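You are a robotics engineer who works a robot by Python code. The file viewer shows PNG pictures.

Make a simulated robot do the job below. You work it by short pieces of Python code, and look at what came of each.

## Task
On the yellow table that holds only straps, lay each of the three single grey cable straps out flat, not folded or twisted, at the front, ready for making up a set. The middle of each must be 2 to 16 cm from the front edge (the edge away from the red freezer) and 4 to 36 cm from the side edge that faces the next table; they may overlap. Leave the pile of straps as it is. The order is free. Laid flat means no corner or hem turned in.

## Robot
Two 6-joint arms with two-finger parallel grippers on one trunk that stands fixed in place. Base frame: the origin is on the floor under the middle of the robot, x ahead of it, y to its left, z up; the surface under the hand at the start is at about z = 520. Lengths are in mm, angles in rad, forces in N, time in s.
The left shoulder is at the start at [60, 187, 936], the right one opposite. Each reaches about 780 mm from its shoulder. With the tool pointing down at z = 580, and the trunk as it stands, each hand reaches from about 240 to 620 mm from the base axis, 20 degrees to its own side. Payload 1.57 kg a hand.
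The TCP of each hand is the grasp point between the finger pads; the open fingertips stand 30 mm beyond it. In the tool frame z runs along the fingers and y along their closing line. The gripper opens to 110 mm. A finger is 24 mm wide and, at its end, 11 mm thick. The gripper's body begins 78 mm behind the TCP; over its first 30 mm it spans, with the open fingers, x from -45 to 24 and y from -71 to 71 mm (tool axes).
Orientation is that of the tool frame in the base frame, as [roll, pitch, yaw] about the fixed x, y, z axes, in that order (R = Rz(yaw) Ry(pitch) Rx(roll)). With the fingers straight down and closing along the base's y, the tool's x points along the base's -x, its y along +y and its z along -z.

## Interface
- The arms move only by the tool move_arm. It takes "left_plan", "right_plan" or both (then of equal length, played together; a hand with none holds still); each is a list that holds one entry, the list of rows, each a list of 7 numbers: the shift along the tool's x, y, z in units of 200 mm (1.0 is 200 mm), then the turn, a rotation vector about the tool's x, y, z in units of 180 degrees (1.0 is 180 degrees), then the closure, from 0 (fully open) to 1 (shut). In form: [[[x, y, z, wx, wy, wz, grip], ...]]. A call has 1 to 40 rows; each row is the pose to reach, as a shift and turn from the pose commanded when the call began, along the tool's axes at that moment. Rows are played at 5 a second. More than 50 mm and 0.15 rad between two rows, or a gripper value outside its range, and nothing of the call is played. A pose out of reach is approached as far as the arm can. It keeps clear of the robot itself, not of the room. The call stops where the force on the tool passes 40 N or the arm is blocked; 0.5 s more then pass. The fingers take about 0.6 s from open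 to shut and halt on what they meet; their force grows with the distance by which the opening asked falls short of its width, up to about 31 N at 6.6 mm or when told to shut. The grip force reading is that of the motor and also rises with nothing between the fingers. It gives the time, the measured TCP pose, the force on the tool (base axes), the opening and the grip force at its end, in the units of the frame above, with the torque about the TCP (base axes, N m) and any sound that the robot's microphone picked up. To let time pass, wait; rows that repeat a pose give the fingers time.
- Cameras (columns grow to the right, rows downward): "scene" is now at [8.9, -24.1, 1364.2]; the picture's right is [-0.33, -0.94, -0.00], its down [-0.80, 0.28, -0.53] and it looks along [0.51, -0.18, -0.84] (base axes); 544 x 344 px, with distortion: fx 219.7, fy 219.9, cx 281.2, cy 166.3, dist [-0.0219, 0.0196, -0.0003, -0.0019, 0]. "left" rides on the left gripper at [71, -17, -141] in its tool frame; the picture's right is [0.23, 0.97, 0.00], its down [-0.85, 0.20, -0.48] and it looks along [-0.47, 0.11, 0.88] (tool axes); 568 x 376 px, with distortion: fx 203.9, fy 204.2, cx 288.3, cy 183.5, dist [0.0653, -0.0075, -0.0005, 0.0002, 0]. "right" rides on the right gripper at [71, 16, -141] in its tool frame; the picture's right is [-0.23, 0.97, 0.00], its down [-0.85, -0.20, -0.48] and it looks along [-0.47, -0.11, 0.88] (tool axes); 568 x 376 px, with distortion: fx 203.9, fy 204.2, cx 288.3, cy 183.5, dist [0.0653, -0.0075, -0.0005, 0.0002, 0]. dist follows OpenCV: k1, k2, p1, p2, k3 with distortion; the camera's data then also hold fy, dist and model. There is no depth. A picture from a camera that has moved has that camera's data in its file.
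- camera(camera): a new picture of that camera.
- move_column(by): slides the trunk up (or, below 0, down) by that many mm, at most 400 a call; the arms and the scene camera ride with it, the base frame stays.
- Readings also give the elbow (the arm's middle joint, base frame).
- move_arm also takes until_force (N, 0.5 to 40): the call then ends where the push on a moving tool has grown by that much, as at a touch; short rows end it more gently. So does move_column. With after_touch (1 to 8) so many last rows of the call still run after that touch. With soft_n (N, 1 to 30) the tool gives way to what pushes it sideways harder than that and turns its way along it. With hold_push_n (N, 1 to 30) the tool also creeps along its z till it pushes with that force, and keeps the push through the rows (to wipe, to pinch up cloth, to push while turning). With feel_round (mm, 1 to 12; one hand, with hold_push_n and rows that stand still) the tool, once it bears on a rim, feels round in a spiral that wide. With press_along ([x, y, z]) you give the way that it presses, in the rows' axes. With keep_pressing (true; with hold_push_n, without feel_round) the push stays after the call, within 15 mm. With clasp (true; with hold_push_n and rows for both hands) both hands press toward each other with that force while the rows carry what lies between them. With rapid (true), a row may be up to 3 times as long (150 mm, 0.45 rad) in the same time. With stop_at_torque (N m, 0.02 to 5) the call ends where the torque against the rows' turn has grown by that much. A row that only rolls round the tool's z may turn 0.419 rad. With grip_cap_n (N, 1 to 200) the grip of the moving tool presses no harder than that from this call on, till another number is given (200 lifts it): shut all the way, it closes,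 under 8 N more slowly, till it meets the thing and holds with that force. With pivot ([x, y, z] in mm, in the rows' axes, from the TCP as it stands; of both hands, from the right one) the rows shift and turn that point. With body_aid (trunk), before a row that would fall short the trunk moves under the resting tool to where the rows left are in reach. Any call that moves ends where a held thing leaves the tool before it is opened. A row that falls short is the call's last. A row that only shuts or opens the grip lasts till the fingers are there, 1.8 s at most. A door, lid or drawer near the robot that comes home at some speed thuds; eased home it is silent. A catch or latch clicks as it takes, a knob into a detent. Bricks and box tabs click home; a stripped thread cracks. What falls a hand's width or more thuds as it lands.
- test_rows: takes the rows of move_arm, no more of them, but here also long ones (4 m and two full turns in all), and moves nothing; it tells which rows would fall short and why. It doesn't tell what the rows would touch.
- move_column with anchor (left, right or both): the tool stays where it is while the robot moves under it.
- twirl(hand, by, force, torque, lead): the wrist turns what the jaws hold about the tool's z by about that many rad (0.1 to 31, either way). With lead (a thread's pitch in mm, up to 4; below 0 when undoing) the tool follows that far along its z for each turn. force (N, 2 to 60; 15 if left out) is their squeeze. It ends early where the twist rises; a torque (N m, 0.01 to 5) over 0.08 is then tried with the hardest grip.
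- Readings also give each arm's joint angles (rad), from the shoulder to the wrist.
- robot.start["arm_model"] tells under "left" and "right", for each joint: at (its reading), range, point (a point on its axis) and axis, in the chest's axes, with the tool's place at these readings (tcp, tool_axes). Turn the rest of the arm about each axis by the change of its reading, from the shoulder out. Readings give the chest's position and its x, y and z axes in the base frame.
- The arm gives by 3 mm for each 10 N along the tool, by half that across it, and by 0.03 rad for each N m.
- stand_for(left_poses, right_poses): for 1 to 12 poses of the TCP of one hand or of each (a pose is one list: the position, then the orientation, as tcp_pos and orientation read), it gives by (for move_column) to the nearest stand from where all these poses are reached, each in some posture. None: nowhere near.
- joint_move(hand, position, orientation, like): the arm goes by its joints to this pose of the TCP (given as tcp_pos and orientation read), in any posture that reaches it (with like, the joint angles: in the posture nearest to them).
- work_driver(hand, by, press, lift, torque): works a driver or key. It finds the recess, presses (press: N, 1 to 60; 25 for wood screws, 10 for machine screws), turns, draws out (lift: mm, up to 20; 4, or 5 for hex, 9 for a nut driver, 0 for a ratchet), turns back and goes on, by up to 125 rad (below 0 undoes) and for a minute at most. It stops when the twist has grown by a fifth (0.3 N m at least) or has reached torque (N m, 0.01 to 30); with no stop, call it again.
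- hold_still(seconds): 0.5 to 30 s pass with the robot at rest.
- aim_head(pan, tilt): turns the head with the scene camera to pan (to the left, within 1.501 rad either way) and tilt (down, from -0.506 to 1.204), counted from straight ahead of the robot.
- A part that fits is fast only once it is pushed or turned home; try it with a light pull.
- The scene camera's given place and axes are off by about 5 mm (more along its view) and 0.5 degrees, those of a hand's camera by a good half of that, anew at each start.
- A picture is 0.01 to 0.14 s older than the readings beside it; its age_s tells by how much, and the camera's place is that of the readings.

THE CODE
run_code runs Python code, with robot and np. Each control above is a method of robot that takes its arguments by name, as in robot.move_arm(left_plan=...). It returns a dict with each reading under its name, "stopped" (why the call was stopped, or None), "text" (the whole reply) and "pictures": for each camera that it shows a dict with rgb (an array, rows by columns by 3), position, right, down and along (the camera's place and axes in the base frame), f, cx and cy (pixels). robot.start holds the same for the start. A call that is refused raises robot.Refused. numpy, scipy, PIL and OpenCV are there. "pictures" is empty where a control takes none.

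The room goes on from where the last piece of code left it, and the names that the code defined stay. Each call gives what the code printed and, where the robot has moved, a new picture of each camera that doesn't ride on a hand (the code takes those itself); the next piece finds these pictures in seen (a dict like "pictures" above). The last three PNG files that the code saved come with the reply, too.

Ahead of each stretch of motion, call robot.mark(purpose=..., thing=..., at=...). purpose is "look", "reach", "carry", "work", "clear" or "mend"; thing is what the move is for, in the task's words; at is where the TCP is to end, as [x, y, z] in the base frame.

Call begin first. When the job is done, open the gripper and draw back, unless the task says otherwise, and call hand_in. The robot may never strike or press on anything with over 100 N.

Request:
begin()

```text
The code runs in /workdir/runs/start0.
time_s: 0.0
left_tcp_pos: [398.9, 82.1, 822.2]
left_orientation: [-3.14, -0.001, -3.141]
left_wrist_force: [-0.8, -0.2, -0.1]
left_moment: [0.02, 0.01, 0.0]
left_opening: 110.3
left_grip_force: 0.0
left_joint angles: [-0.3, 0.361, 0.0, 1.855, 0.0, 0.923, 0.3]
left_elbow: [185.1, 147.8, 1189.7]
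right_tcp_pos: [417.7, -279.1, 802.7]
right_orientation: [-3.141, -0.002, 3.141]
right_wrist_force: [0.4, -0.1, 1.2]
right_moment: [-0.02, 0.02, 0.0]
right_opening: 109.9
right_grip_force: 0.1
right_joint angles: [0.248, 0.442, 0.0, 1.81, 0.0, 0.888, -0.25]
right_elbow: [206.4, -224.7, 1180.7]
trunk travel left (down, up): [-464.0, 526.0]
chest position: [1.9, -0.9, 935.7]
chest axes: [[1.0, 0.0002, -0.0012], [-0.0002, 1.0, 0.0005], [0.0012, -0.0005, 1.0]]
head pan, tilt: [-0.335, 1.005]
at 0 s; pictures: scene
```

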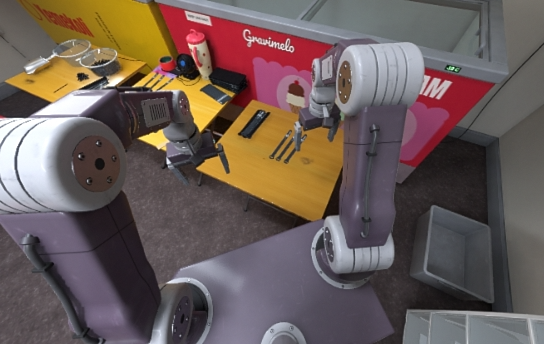

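```python
from PIL import Image
import cv2, json
print(robot.start.keys())
print({k:v for k,v in robot.start['pictures']['scene'].items() if k!='rgb'})
pics={}
for c in ['scene','left','right']:
    r=robot.camera(camera=c)
    p=r['pictures'][c]; pics[c]=p
    print(c,{k:v for k,v in p.items() if k!='rgb'})
    im=Image.fromarray(p['rgb']); im.resize((im.width*3,im.height*3),Image.LANCZOS).save(f'{c}0.png')
print(robot.start['arm_model'])
```

```text
dict_keys(['stopped', 'text', 'time_s', 'left_tcp_pos', 'left_orientation', 'left_wrist_force', 'left_moment', 'left_opening', 'left_grip_force', 'left_joint angles', 'left_elbow', 'right_tcp_pos', 'right_orientation', 'right_wrist_force', 'right_moment', 'right_opening', 'right_grip_force', 'right_joint angles', 'right_elbow', 'trunk travel left (down, up)', 'chest position', 'chest axes', 'head pan, tilt', 'pictures', 'arm_model'])
{'position': array([   8.9,  -24.1, 1364.2]), 'right': array([-3.280e-01, -9.447e-01, -1.000e-04]), 'down': array([-0.7983,  0.2772, -0.5347]), 'along': array([ 0.5052, -0.1753, -0.845 ]), 'f': 219.7, 'cx': 281.2, 'cy': 166.3, 'fy': 219.9, 'dist': array([-0.0219,  0.0196, -0.0003, -0.0019,  0.    ]), 'model': 'radial', 'age_s': 0.045}
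scene {'position': array([   8.9,  -24.1, 1364.2]), 'right': array([-3.280e-01, -9.447e-01, -1.000e-04]), 'down': array([-0.7983,  0.2772, -0.5347]), 'along': array([ 0.5052, -0.1753, -0.845 ]), 'f': 219.7, 'cx': 281.2, 'cy': 166.3, 'fy': 219.9, 'dist': array([-0.0219,  0.0196, -0.0003, -0.0019,  0.    ]), 'model': 'radial', 'age_s': 0.045}
left {'position': array([328. ,  66.1, 964.5]), 'right': array([-2.275e-01,  9.738e-01,  4.000e-04]), 'down': array([0.856 , 0.1997, 0.4769]), 'along': array([ 0.4643,  0.1088, -0.879 ]), 'f': 203.9, 'cx': 288.3, 'cy': 183.5, 'fy': 204.2, 'dist': array([ 0.0653, -0.0075, -0.0005,  0.0002,  0.    ]), 'model': 'radial', 'age_s': 0.036}
right {'position': array([ 348.8, -262.2,  944.6]), 'right': array([0.2263, 0.9741, 0.001 ]), 'down': array([ 0.8554, -0.1993,  0.4782]), 'along': array([ 0.4659, -0.1073, -0.8782]), 'f': 203.9, 'cx': 288.3, 'cy': 183.5, 'fy': 204.2, 'dist': array([ 0.0653, -0.0075, -0.0005,  0.0002,  0.    ]), 'model': 'radial', 'age_s': 0.022}
{'left': {'at': [-0.3002, 0.36216, 0.0, 1.85546, 0.0, 0.9238, 0.30037], 'range': [[-2.25147, 2.25147], [-0.31416, 2.70526], [0.0, 0.0], [0.03491, 2.56563], [-2.86234, 2.86234], [-0.95993, 2.00713], [-3.00197, 3.00197]], 'point': [[59.0, 187.8, -99.7], [58.9, 187.9, 0.3], [87.8, 178.9, 80.5], [185.1, 148.9, 255.8], [265.7, 123.9, 234.1], [396.1, 83.6, 131.3], [396.2, 83.5, 61.3]], 'axis': [[-0.0012, 0.0005, 1.0], [0.2957, 0.9553, -0.0002], [0.0, 0.0, 0.0], [0.2957, 0.9553, -0.0002], [-0.7631, 0.2363, 0.6016], [0.2956, 0.9553, -0.0002], [-0.0014, 0.0006, 1.0]], 'slides': [False, False, False, False, False, False, False], 'tcp': [396.4, 83.4, -111.7], 'tool_axes': [[-1.0, -0.0002, -0.0014], [-0.0002, 1.0, -0.0006], [0.0014, -0.0006, -1.0]]}, 'right': {'at': [0.24853, 0.44209, 0.0, 1.81078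, 0.00052, 0.88855, -0.24906], 'range': [[-2.25147, 2.25147], [-0.31416, 2.70526], [0.0, 0.0], [0.03491, 2.56563], [-2.86234, 2.86234], [-0.95993, 2.00713], [-3.00197, 3.00197]], 'point': [[59.0, -186.9, -99.5], [58.9, -186.9, 0.5], [94.4, -195.8, 78.0], [206.3, -224.2, 244.6], [287.3, -244.8, 220.0], [416.0, -277.4, 112.4], [416.1, -277.5, 42.4]], 'axis': [[0.0012, -0.0005, -1.0], [0.2459, 0.9693, -0.0002], [0.0, 0.0, 0.0], [0.2459, 0.9693, -0.0002], [0.7532, -0.1913, -0.6294], [0.2462, 0.9692, 0.0001], [0.0014, -0.0003, -1.0]], 'slides': [False, False, False, False, False, False, False], 'tcp': [416.3, -277.5, -130.6], 'tool_axes': [[-1.0, -0.0003, -0.0014], [-0.0003, 1.0, -0.0003], [0.0014, -0.0003, -1.0]]}}
at 0 s; pictures: scene0.png, left0.png, right0.png
```

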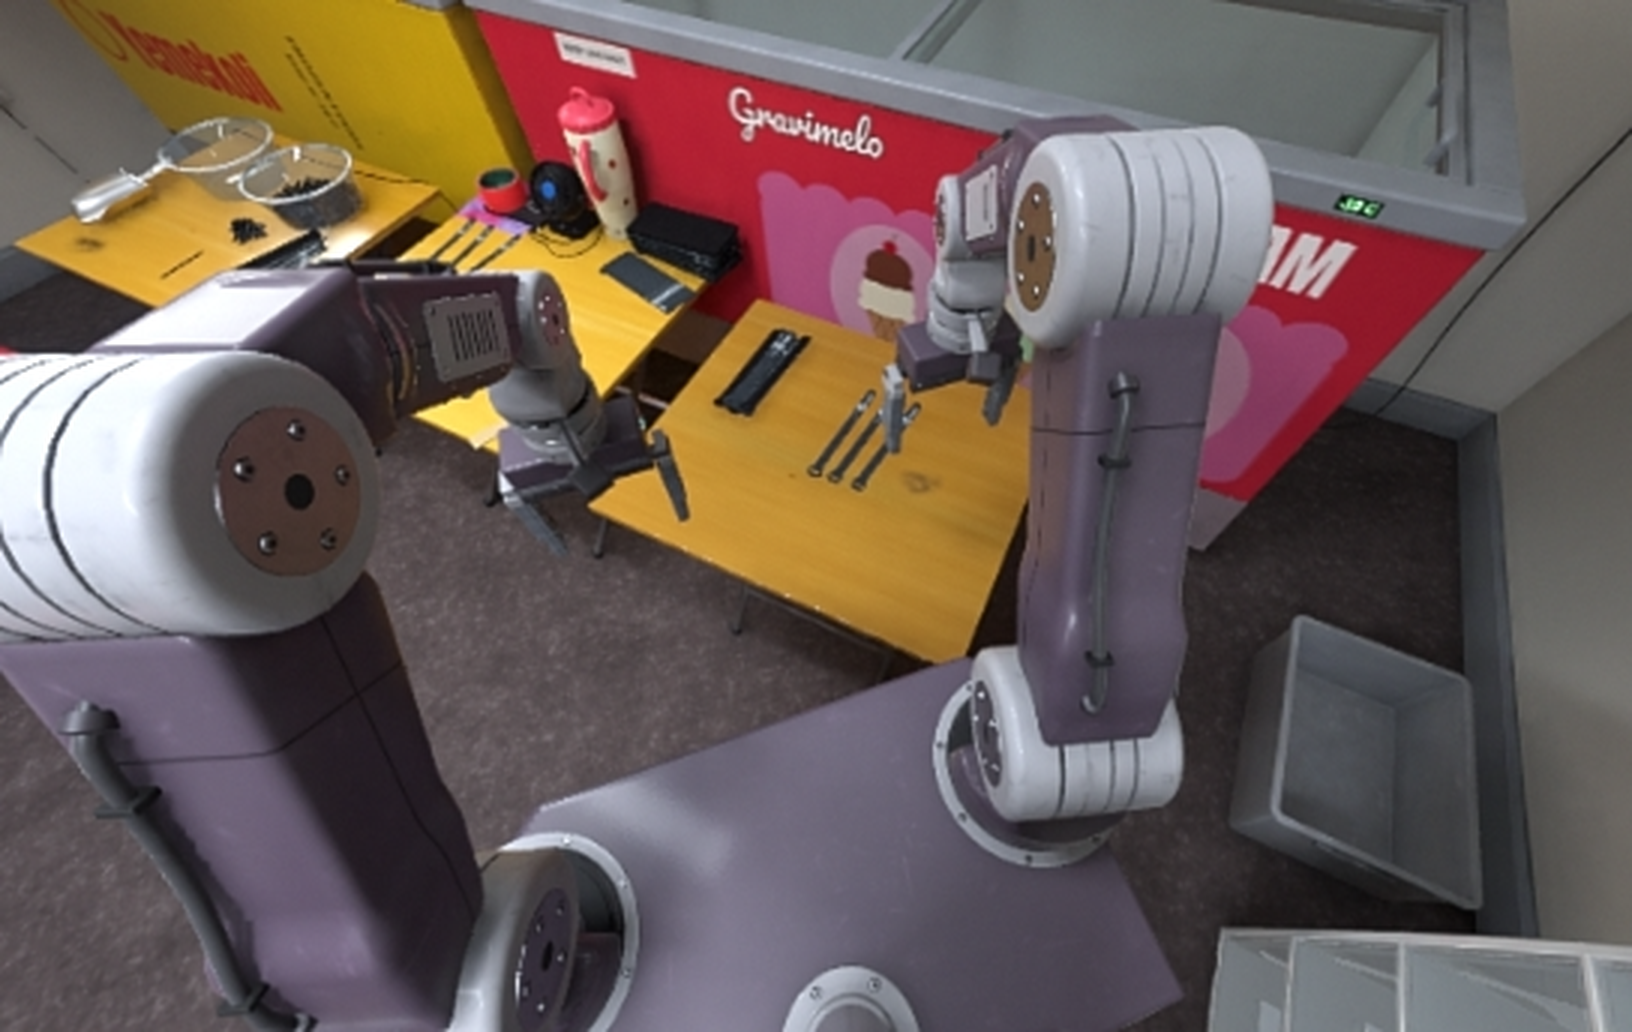

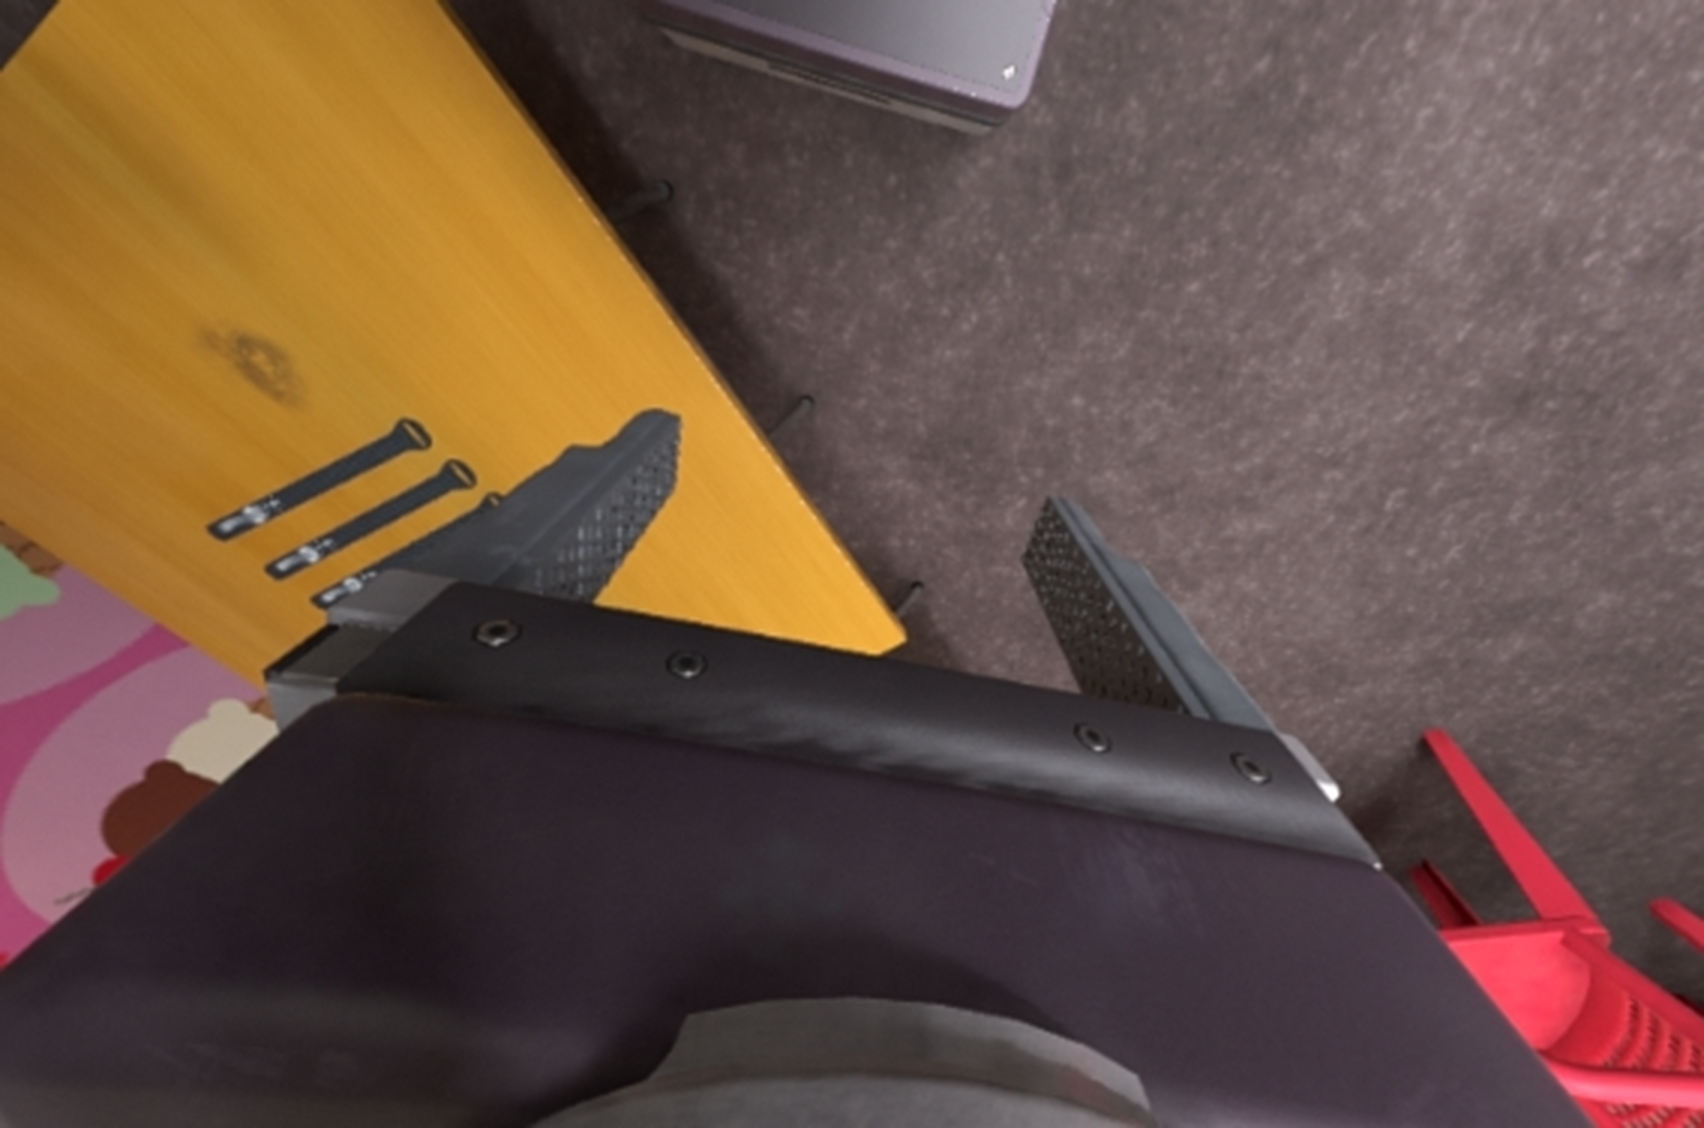

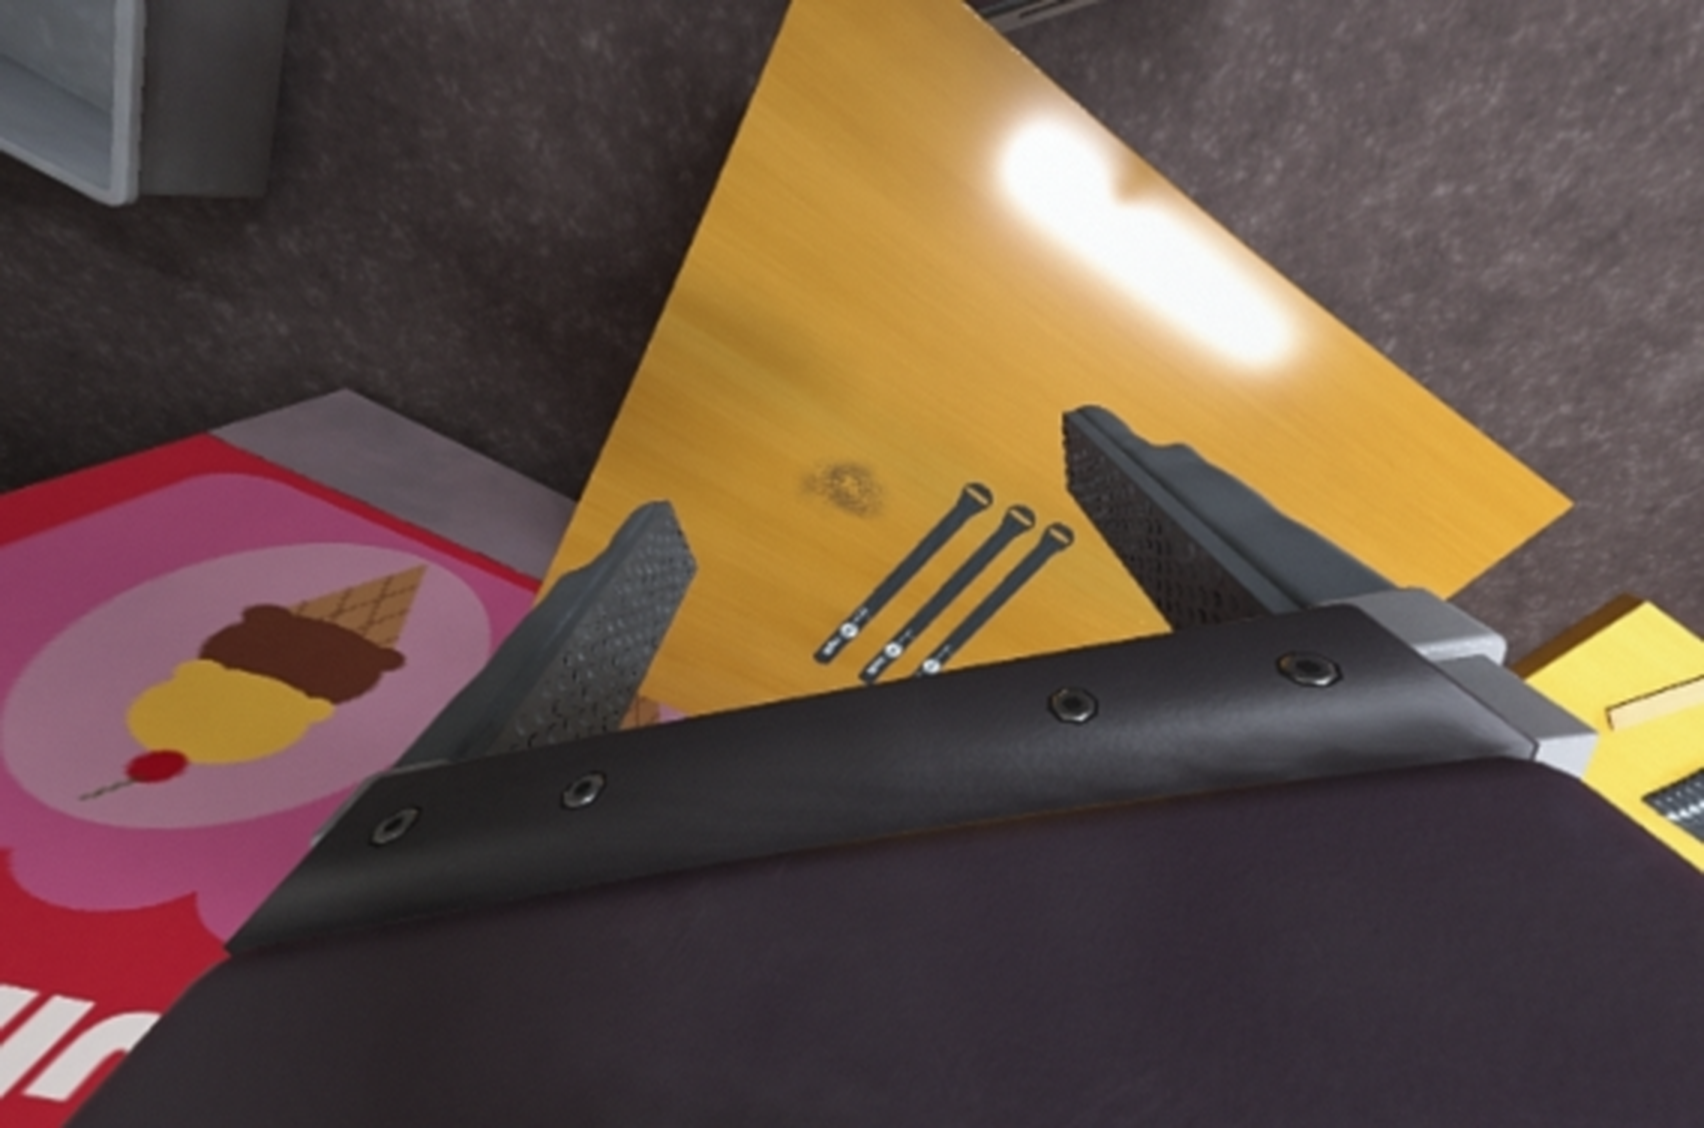

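```python
from scipy.spatial.transform import Rotation as Rot
from PIL import ImageDraw
def K(p): return np.array([[p['f'],0,p['cx']],[0,p.get('fy',p['f']),p['cy']],[0,0,1.]])
def Rc(p): return np.array([p['right'],p['down'],p['along']])
def ray(p,u,v):
    n=cv2.undistortPoints(np.array([[[u,v]]],float),K(p),np.array(p['dist'],float))[0,0]
    d=Rc(p).T@np.array([n[0],n[1],1]); return np.array(p['position'],float),d/np.linalg.norm(d)
def onz(p,u,v,z):
    o,d=ray(p,u,v); return o+d*(z-o[2])/d[2]
def proj(p,P):
    P=np.asarray(P,float).reshape(-1,3)
    c=(P-p['position'])@Rc(p).T
    x=c[:,0]/c[:,2]; y=c[:,1]/c[:,2]; k1,k2,p1,p2,k3=p['dist']
    r2=x*x+y*y; f=1+k1*r2+k2*r2*r2+k3*r2**3
    xd=x*f+2*p1*x*y+p2*(r2+2*x*x); yd=y*f+p1*(r2+2*y*y)+2*p2*x*y
    uv=np.stack([p['f']*xd+p['cx'],p.get('fy',p['f'])*yd+p['cy']],1)
    uv[(c[:,2]<=0)|(r2>4)]=-1e4
    return uv
def tri(obs):
    A=np.zeros((3,3));b=np.zeros(3);rs=[]
    for p,u,v in obs:
        o,d=ray(p,u,v);M=np.eye(3)-np.outer(d,d);A+=M;b+=M@o;rs.append((M,o))
    X=np.linalg.solve(A,b); return X,[float(np.linalg.norm(M@(X-o))) for M,o in rs]
def ortho(p,xr,yr,z,s=2,grid=50):
    # picture up = +x, left = +y
    xs=np.arange(xr[1],xr[0],-1/s); ys=np.arange(yr[1],yr[0],-1/s)
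    X,Y=np.meshgrid(xs,ys,indexing='ij')
    uv=proj(p,np.stack([X.ravel(),Y.ravel(),np.full(X.size,z)],1)).astype(np.float32)
    im=cv2.remap(p['rgb'],uv[:,0].reshape(X.shape),uv[:,1].reshape(X.shape),cv2.INTER_CUBIC)
    im=Image.fromarray(im); d=ImageDraw.Draw(im)
    if grid:
        for x in range(int(np.ceil(xr[0]/grid))*grid,int(xr[1]),grid):
            d.line([(0,(xr[1]-x)*s),(im.width,(xr[1]-x)*s)],fill=(0,200,255),width=1); d.text((2,(xr[1]-x)*s),str(x),fill=(255,255,255))
        for y in range(int(np.ceil(yr[0]/grid))*grid,int(yr[1]),grid):
            d.line([((yr[1]-y)*s,0),((yr[1]-y)*s,im.height)],fill=(0,200,255),width=1); d.text(((yr[1]-y)*s+2,2),str(y),fill=(255,255,255))
    return im
S,L,Rr=pics['scene'],pics['left'],pics['right']
f3=lambda u,v:((u+.5)/3-.5,(v+.5)/3-.5)
print('corner',tri([(S,*f3(590,508)),(L,*f3(906,636)),(Rr,*f3(1574,505))]))
print('head1',tri([(S,*f3(859,485)),(L,*f3(413,433)),(Rr,*f3(977,496))]))
print('head2',tri([(S,*f3(836,478)),(L,*f3(458,473)),(Rr,*f3(1018,518))]))
print('knot',tri([(S,*f3(920,484)),(L,*f3(258,358)),(Rr,*f3(845,487))]))
for c in pics: ortho(pics[c],(0,900),(-650,300),520,s=1.4).save(f'o_{c}.png')
```

```text
corner (array([632.04544507, 170.03994766, 529.30906284]), [11.112821102521341, 3.124464364998636, 11.020377958766499])
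head1 (array([ 543.41070909, -225.87168618,  514.54688065]), [8.653316738606021, 1.9716579284024902, 6.7814376720761675])
head2 (array([ 567.92976064, -197.22437952,  515.27712897]), [8.724857496584983, 2.0793492753330973, 6.728532293597049])
knot (array([ 517.04071505, -321.44692651,  506.55308149]), [6.017581352332325, 0.8459937193402517, 5.919944334380322])
at 0 s; pictures: o_scene.png, o_left.png, o_right.png
```

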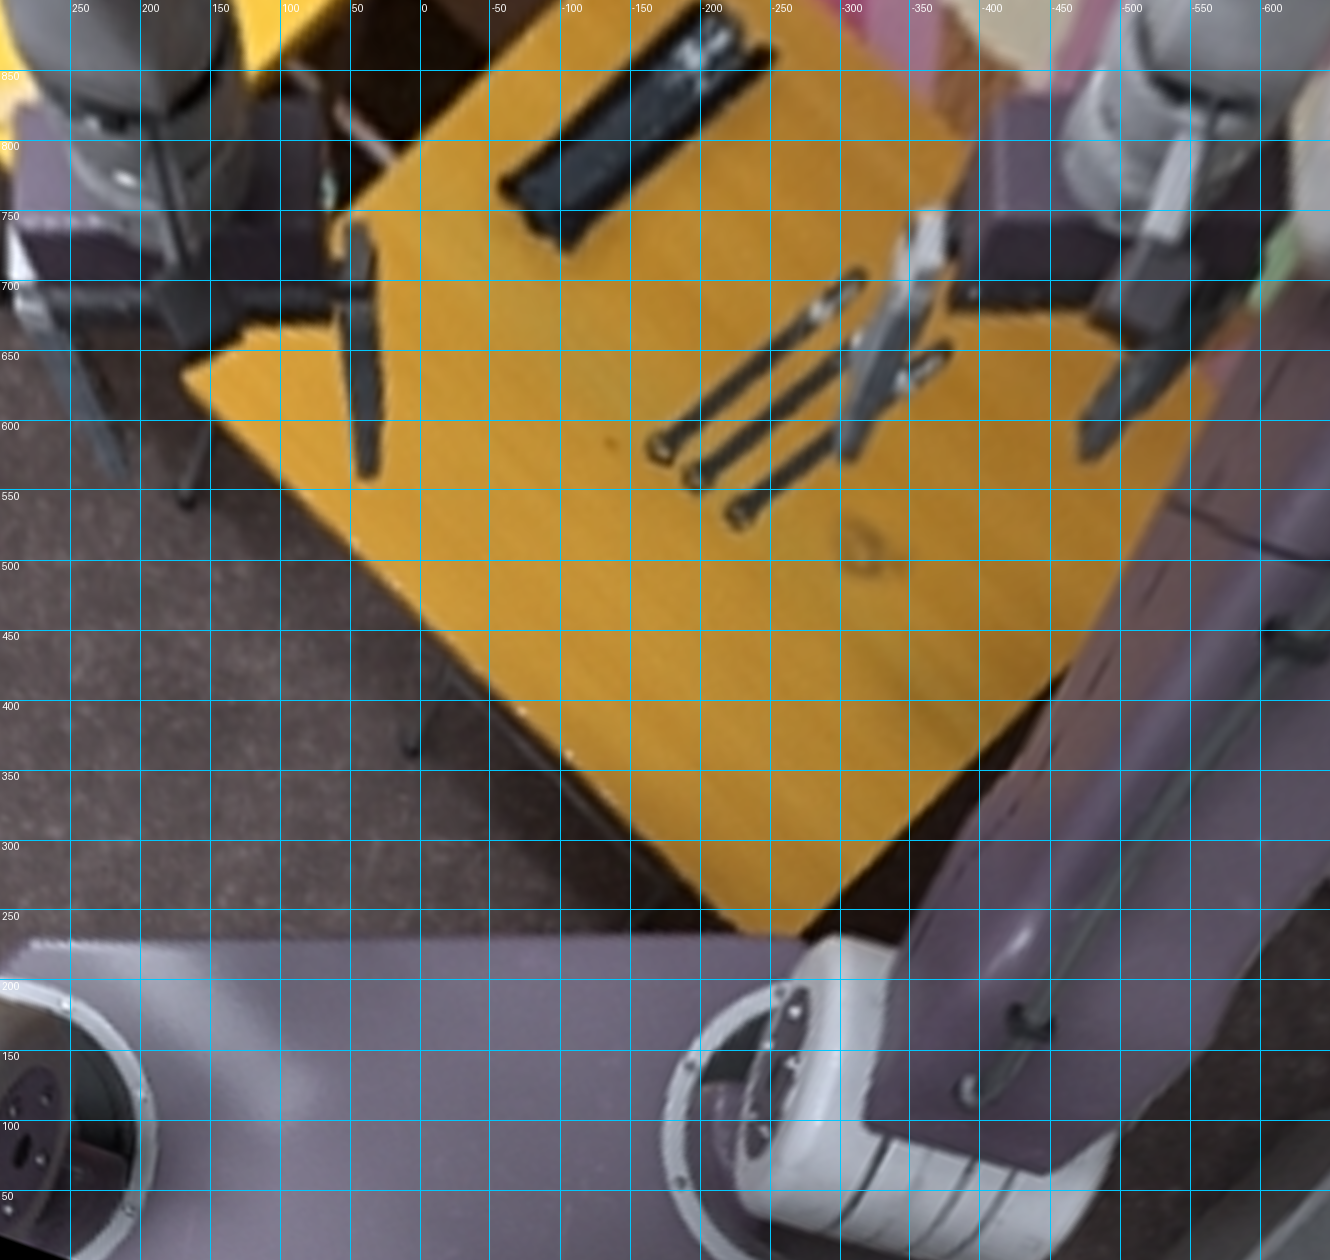

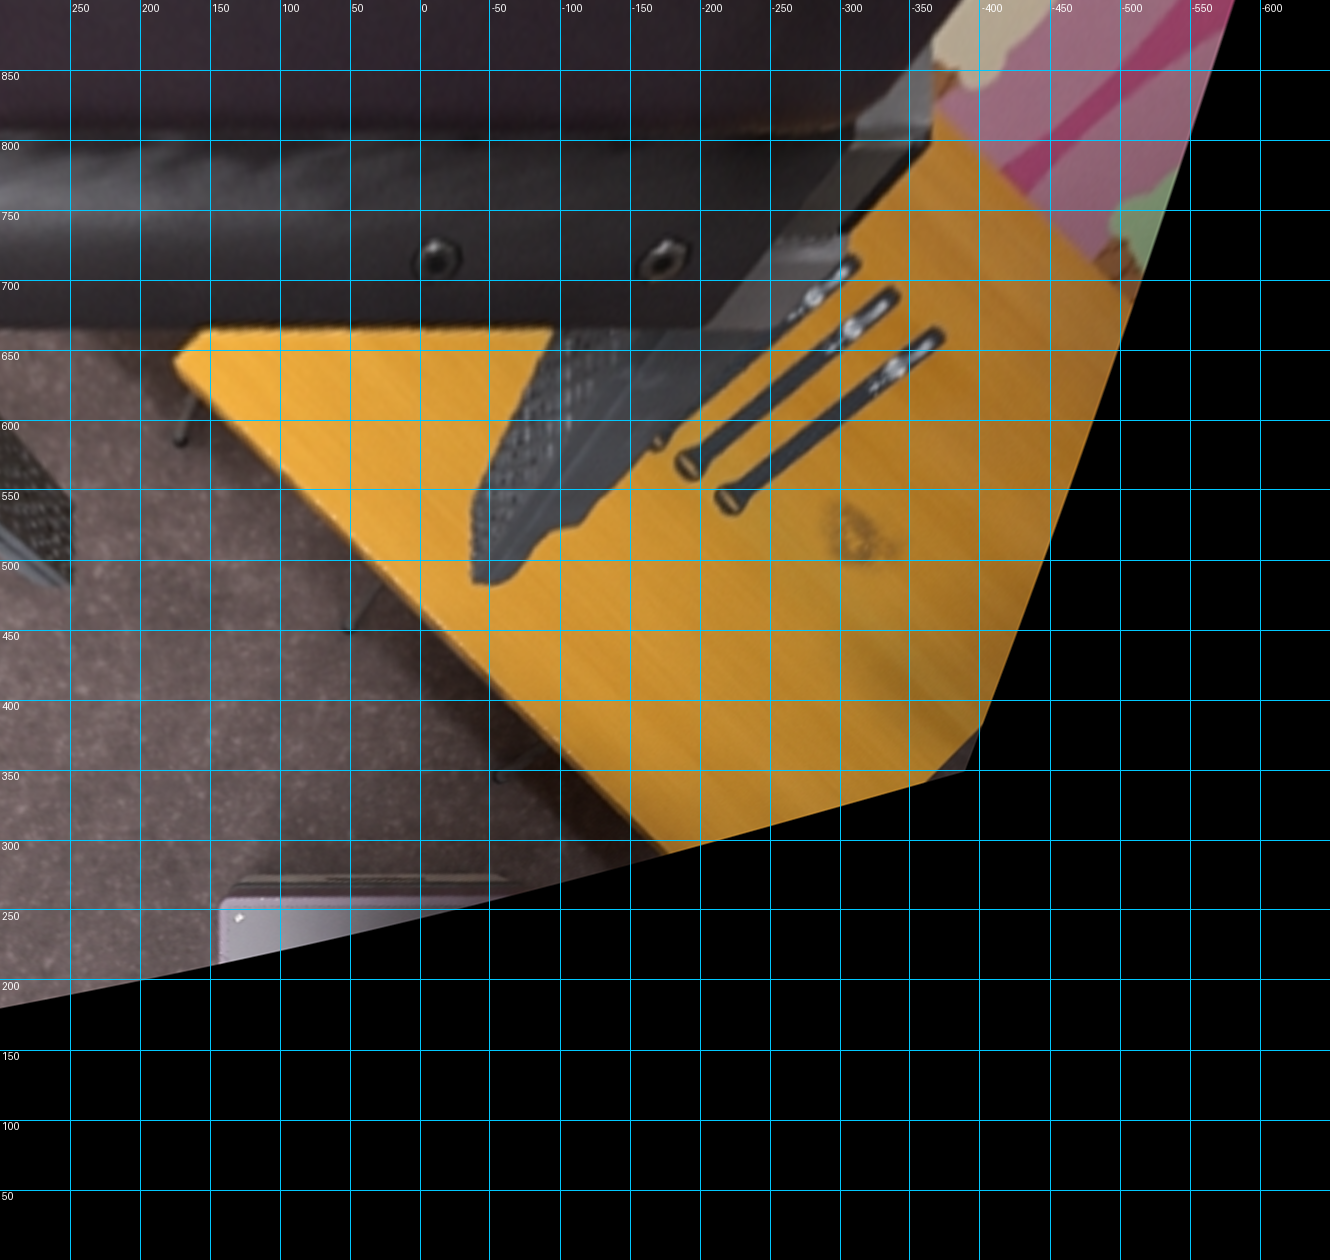

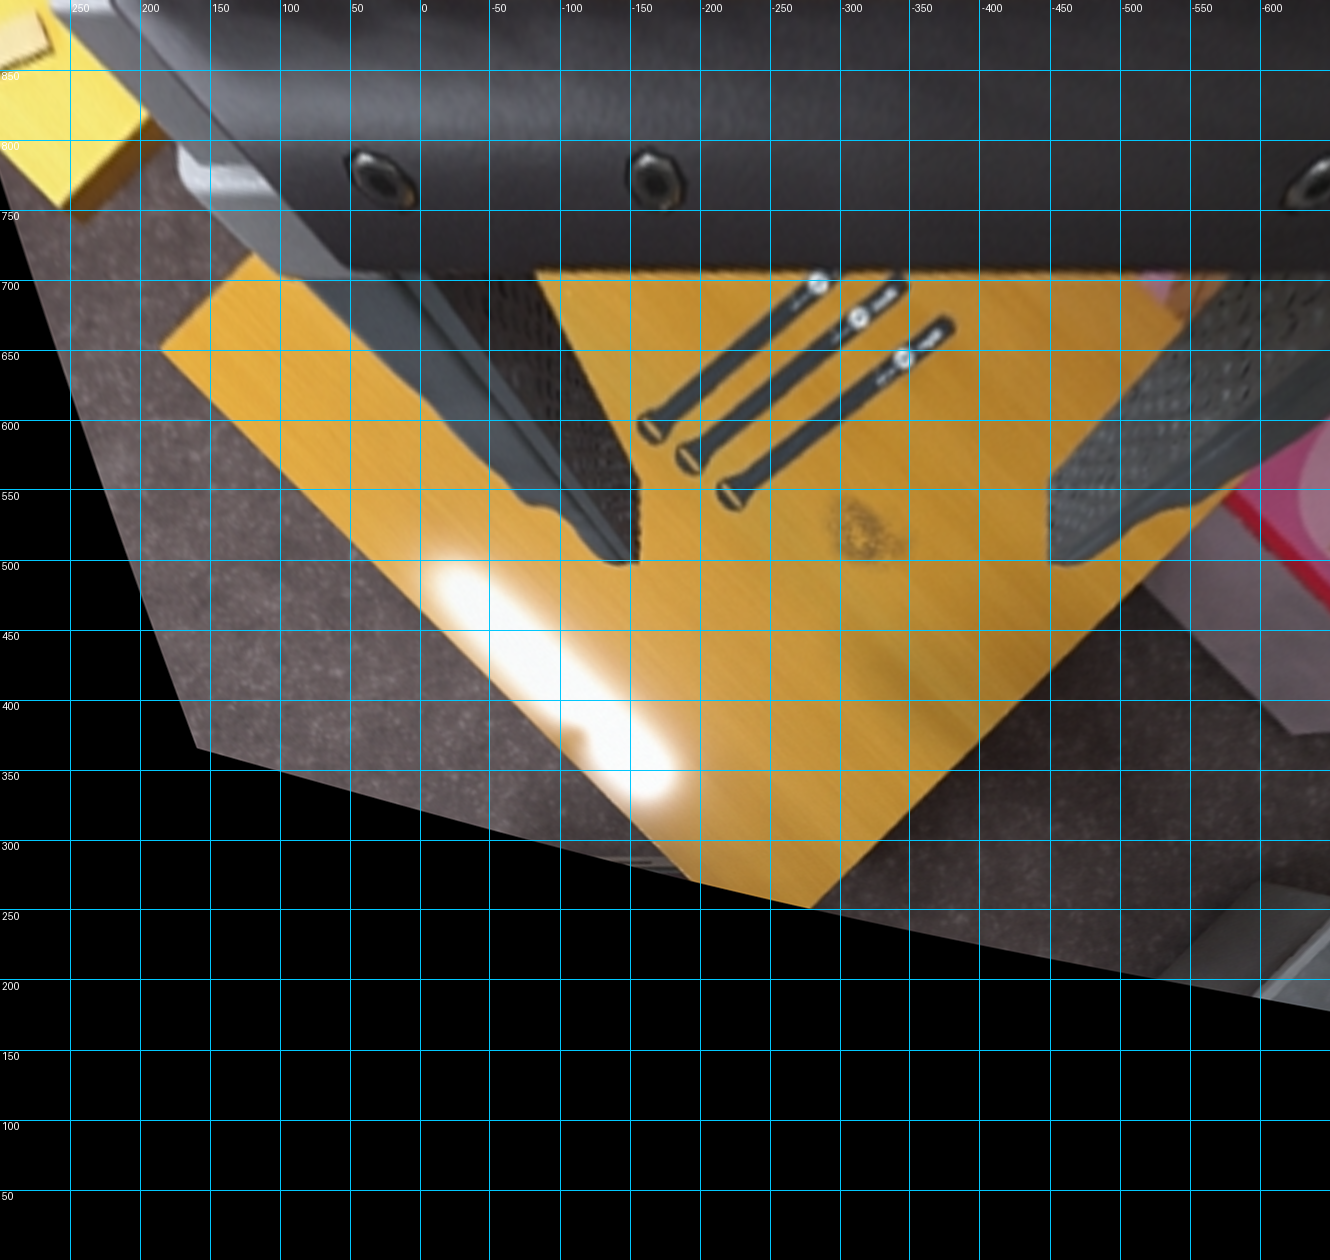

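```python
def Rdown(yaw_deg,lean_deg=0):
    # tool x toward robot at yaw 0; lean>0: fingers point away along -tool x
    R0=np.diag([-1.,1,-1])
    return Rot.from_euler('z',yaw_deg,degrees=True).as_matrix()@R0@Rot.from_euler('y',-lean_deg,degrees=True).as_matrix()
def rpy(R): return list(Rot.from_matrix(R).as_euler('xyz'))
for lean in [0,5,10,15,20]:
    R=Rdown(-50,lean)
    for nm,P in [('A',[606,-183]),('B',[584,-210]),('C',[559,-240])]:
        tip=np.array(P+[520.]); tcp=tip-30*R[:,2]
        try:
            r=robot.stand_for(right_poses=[list(tcp)+rpy(R),list(tcp+[0,0,50])+rpy(R)])
            print(lean,nm,r['text'])
        except robot.Refused as e: print(lean,nm,'ref',e)
im=Image.fromarray(Rr['rgb']).crop((255,145,385,240)); im.resize((im.width*10,im.height*10),Image.BICUBIC).save('z.png')
```

```text
0 A by: None
0 B by: None
0 C by: -100.0
5 A by: None
5 B by: -100.0
5 C by: -100.0
10 A by: None
10 B by: -100.0
10 C by: -100.0
15 A by: -100.0
15 B by: -100.0
15 C by: -100.0
20 A by: -100.0
20 B by: -100.0
20 C by: -100.0
at 0 s; pictures: scene, z.png
```

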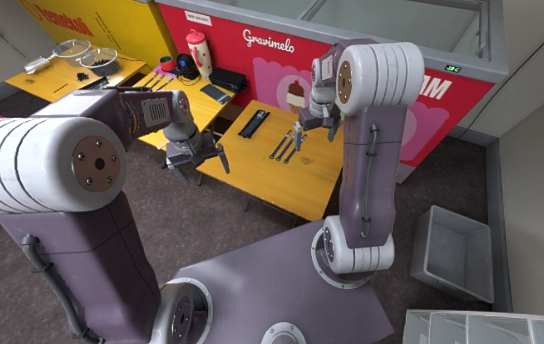

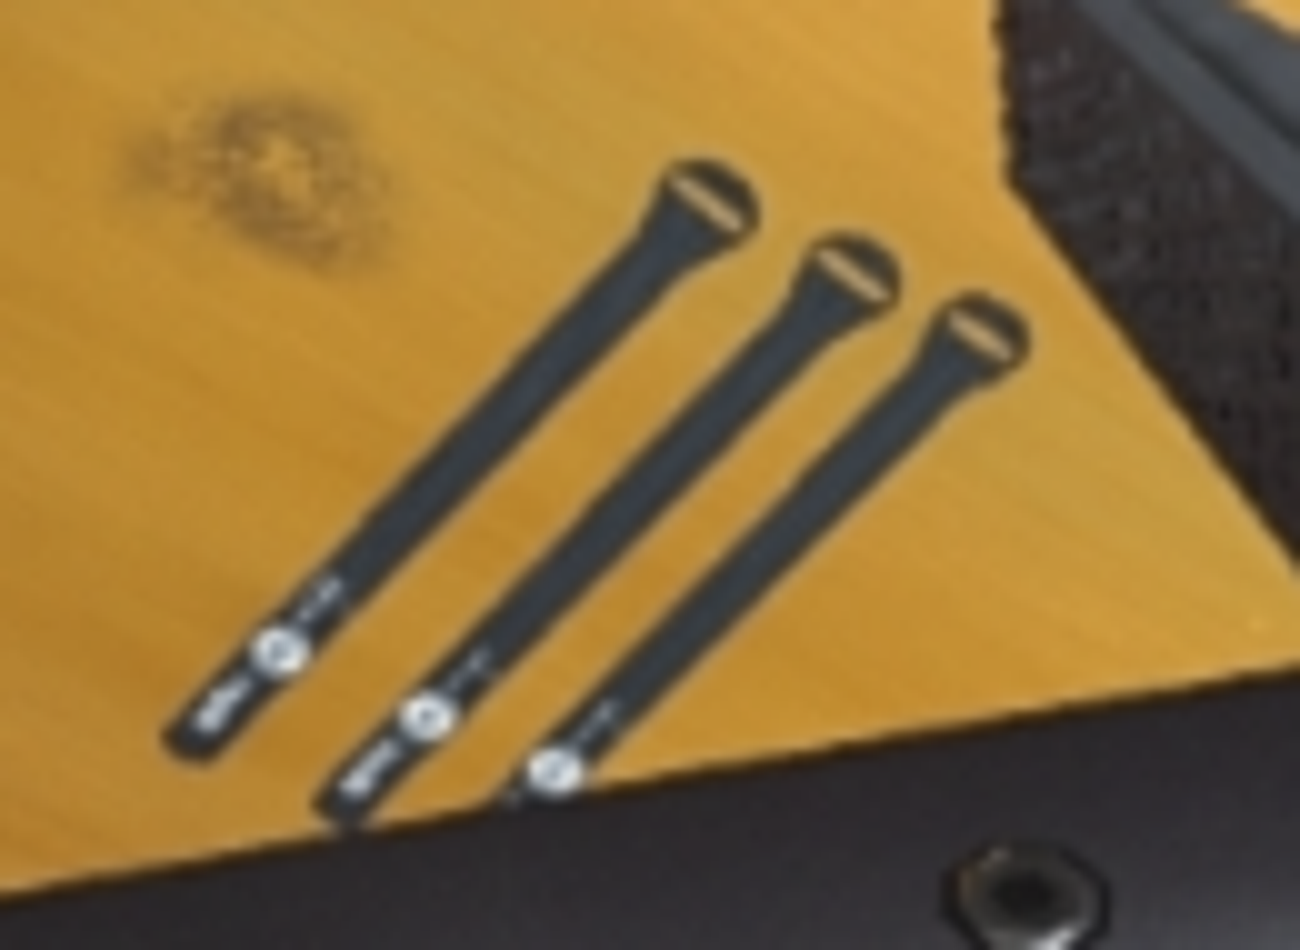

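```python
last=robot.start
def pose(h,r=None):
    r=r or last
    return np.array(r[h+'_tcp_pos'],float),Rot.from_euler('xyz',r[h+'_orientation']).as_matrix()
def rows_from(h,Ps,Rs,gs):
    p0,R0=pose(h)
    return [[*map(float,R0.T@(np.array(P)-p0)/200),*map(float,Rot.from_matrix(R0.T@R).as_rotvec()/np.pi),float(g)] for P,R,g in zip(Ps,Rs,gs)]
def ease(n):
    t=np.arange(1,n+1)/n; return 0.5-0.5*np.cos(np.pi*t)
def bez(pts,t):
    pts=[np.array(p,float) for p in pts]
    while len(pts)>1: pts=[a*(1-t)+b*t for a,b in zip(pts[:-1],pts[1:])]
    return pts[0]
def path(h,ctrl,R1,g0,g1,n):
    p0,R0=pose(h); R1=R0 if R1 is None else R1
    dense=np.array([bez([p0]+list(ctrl),t) for t in np.linspace(0,1,400)])
    sl=np.r_[0,np.cumsum(np.linalg.norm(np.diff(dense,axis=0),axis=1))]
    s=ease(n); Ps=np.stack([np.interp(s*sl[-1],sl,dense[:,k]) for k in range(3)],1)
    w=Rot.from_matrix(R0.T@R1).as_rotvec()
    return rows_from(h,Ps,[R0@Rot.from_rotvec(w*x).as_matrix() for x in s],g0+(g1-g0)*s)
def show(r,h='right'):
    print('t',r['time_s'],'stopped',r['stopped'],{k:r[k] for k in r if k.startswith(h+'_')},'chest',r.get('chest position'))
def snap(c,name=None,k=3):
    p=robot.camera(camera=c)['pictures'][c]
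    if name:
        im=Image.fromarray(p['rgb']); im.resize((im.width*k,im.height*k),Image.LANCZOS).save(name)
    return p
hov=[544,-225,590]
robot.mark(purpose='reach',thing='first single grey cable strap',at=hov)
last=robot.move_column(by=-120); show(last)
pr,_=pose('right'); pl,_=pose('left')
rr=path('right',[[530,-231,pr[2]-15],hov],Rdown(0),0,1,10)
rl=path('left',[pl+[0,125,0]],None,0,0,10)
t=robot.test_rows(left_plan=[rl],right_plan=[rr]); print(t['text'])
```

```text
t 2.1 stopped None {'right_tcp_pos': [417.6, -278.3, 683.6], 'right_orientation': [3.14, -0.002, 3.141], 'right_wrist_force': [-0.1, -0.1, 0.3], 'right_moment': [0.01, -0.03, 0.01], 'right_opening': 109.9, 'right_grip_force': 0.0, 'right_joint angles': [0.25, 0.442, 0.0, 1.81, 0.0, 0.892, -0.25], 'right_elbow': [208.0, -227.5, 1060.3]} chest [0.4, -1.4, 816.3]
every row is in reach
at 2 s; pictures: scene
```

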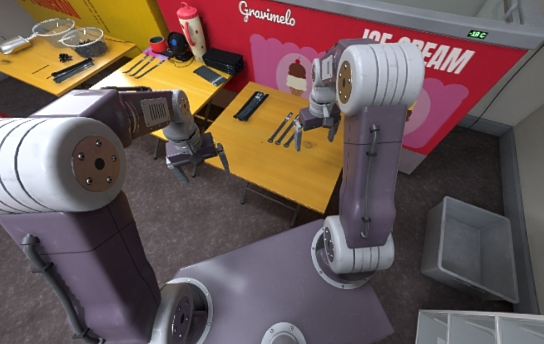

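```python
p1={c:snap(c) for c in ['scene','left','right']}
last=robot.move_arm(left_plan=[rl],right_plan=[rr]); show(last)
p2={c:snap(c) for c in ['scene','left']}
p2['right']=snap('right','r2.png')
ortho(p1['right'],(380,720),(-420,200),520,s=2.5).save('o1.png')
ortho(p2['right'],(480,640),(-320,-120),520,s=6,grid=20).save('o2.png')
```

```text
t 5.3 stopped None {'right_tcp_pos': [545.0, -224.8, 591.6], 'right_orientation': [3.14, 0.0, 3.141], 'right_wrist_force': [0.3, -0.6, -0.2], 'right_moment': [-0.01, 0.0, -0.01], 'right_opening': 0.1, 'right_grip_force': 23.5, 'right_joint angles': [0.079, 0.983, 0.0, 1.176, 0.003, 0.981, -0.08], 'right_elbow': [314.1, -205.1, 947.8]} chest [0.8, -1.0, 816.3]
at 5 s; pictures: scene, r2.png, o1.png, o2.png
```

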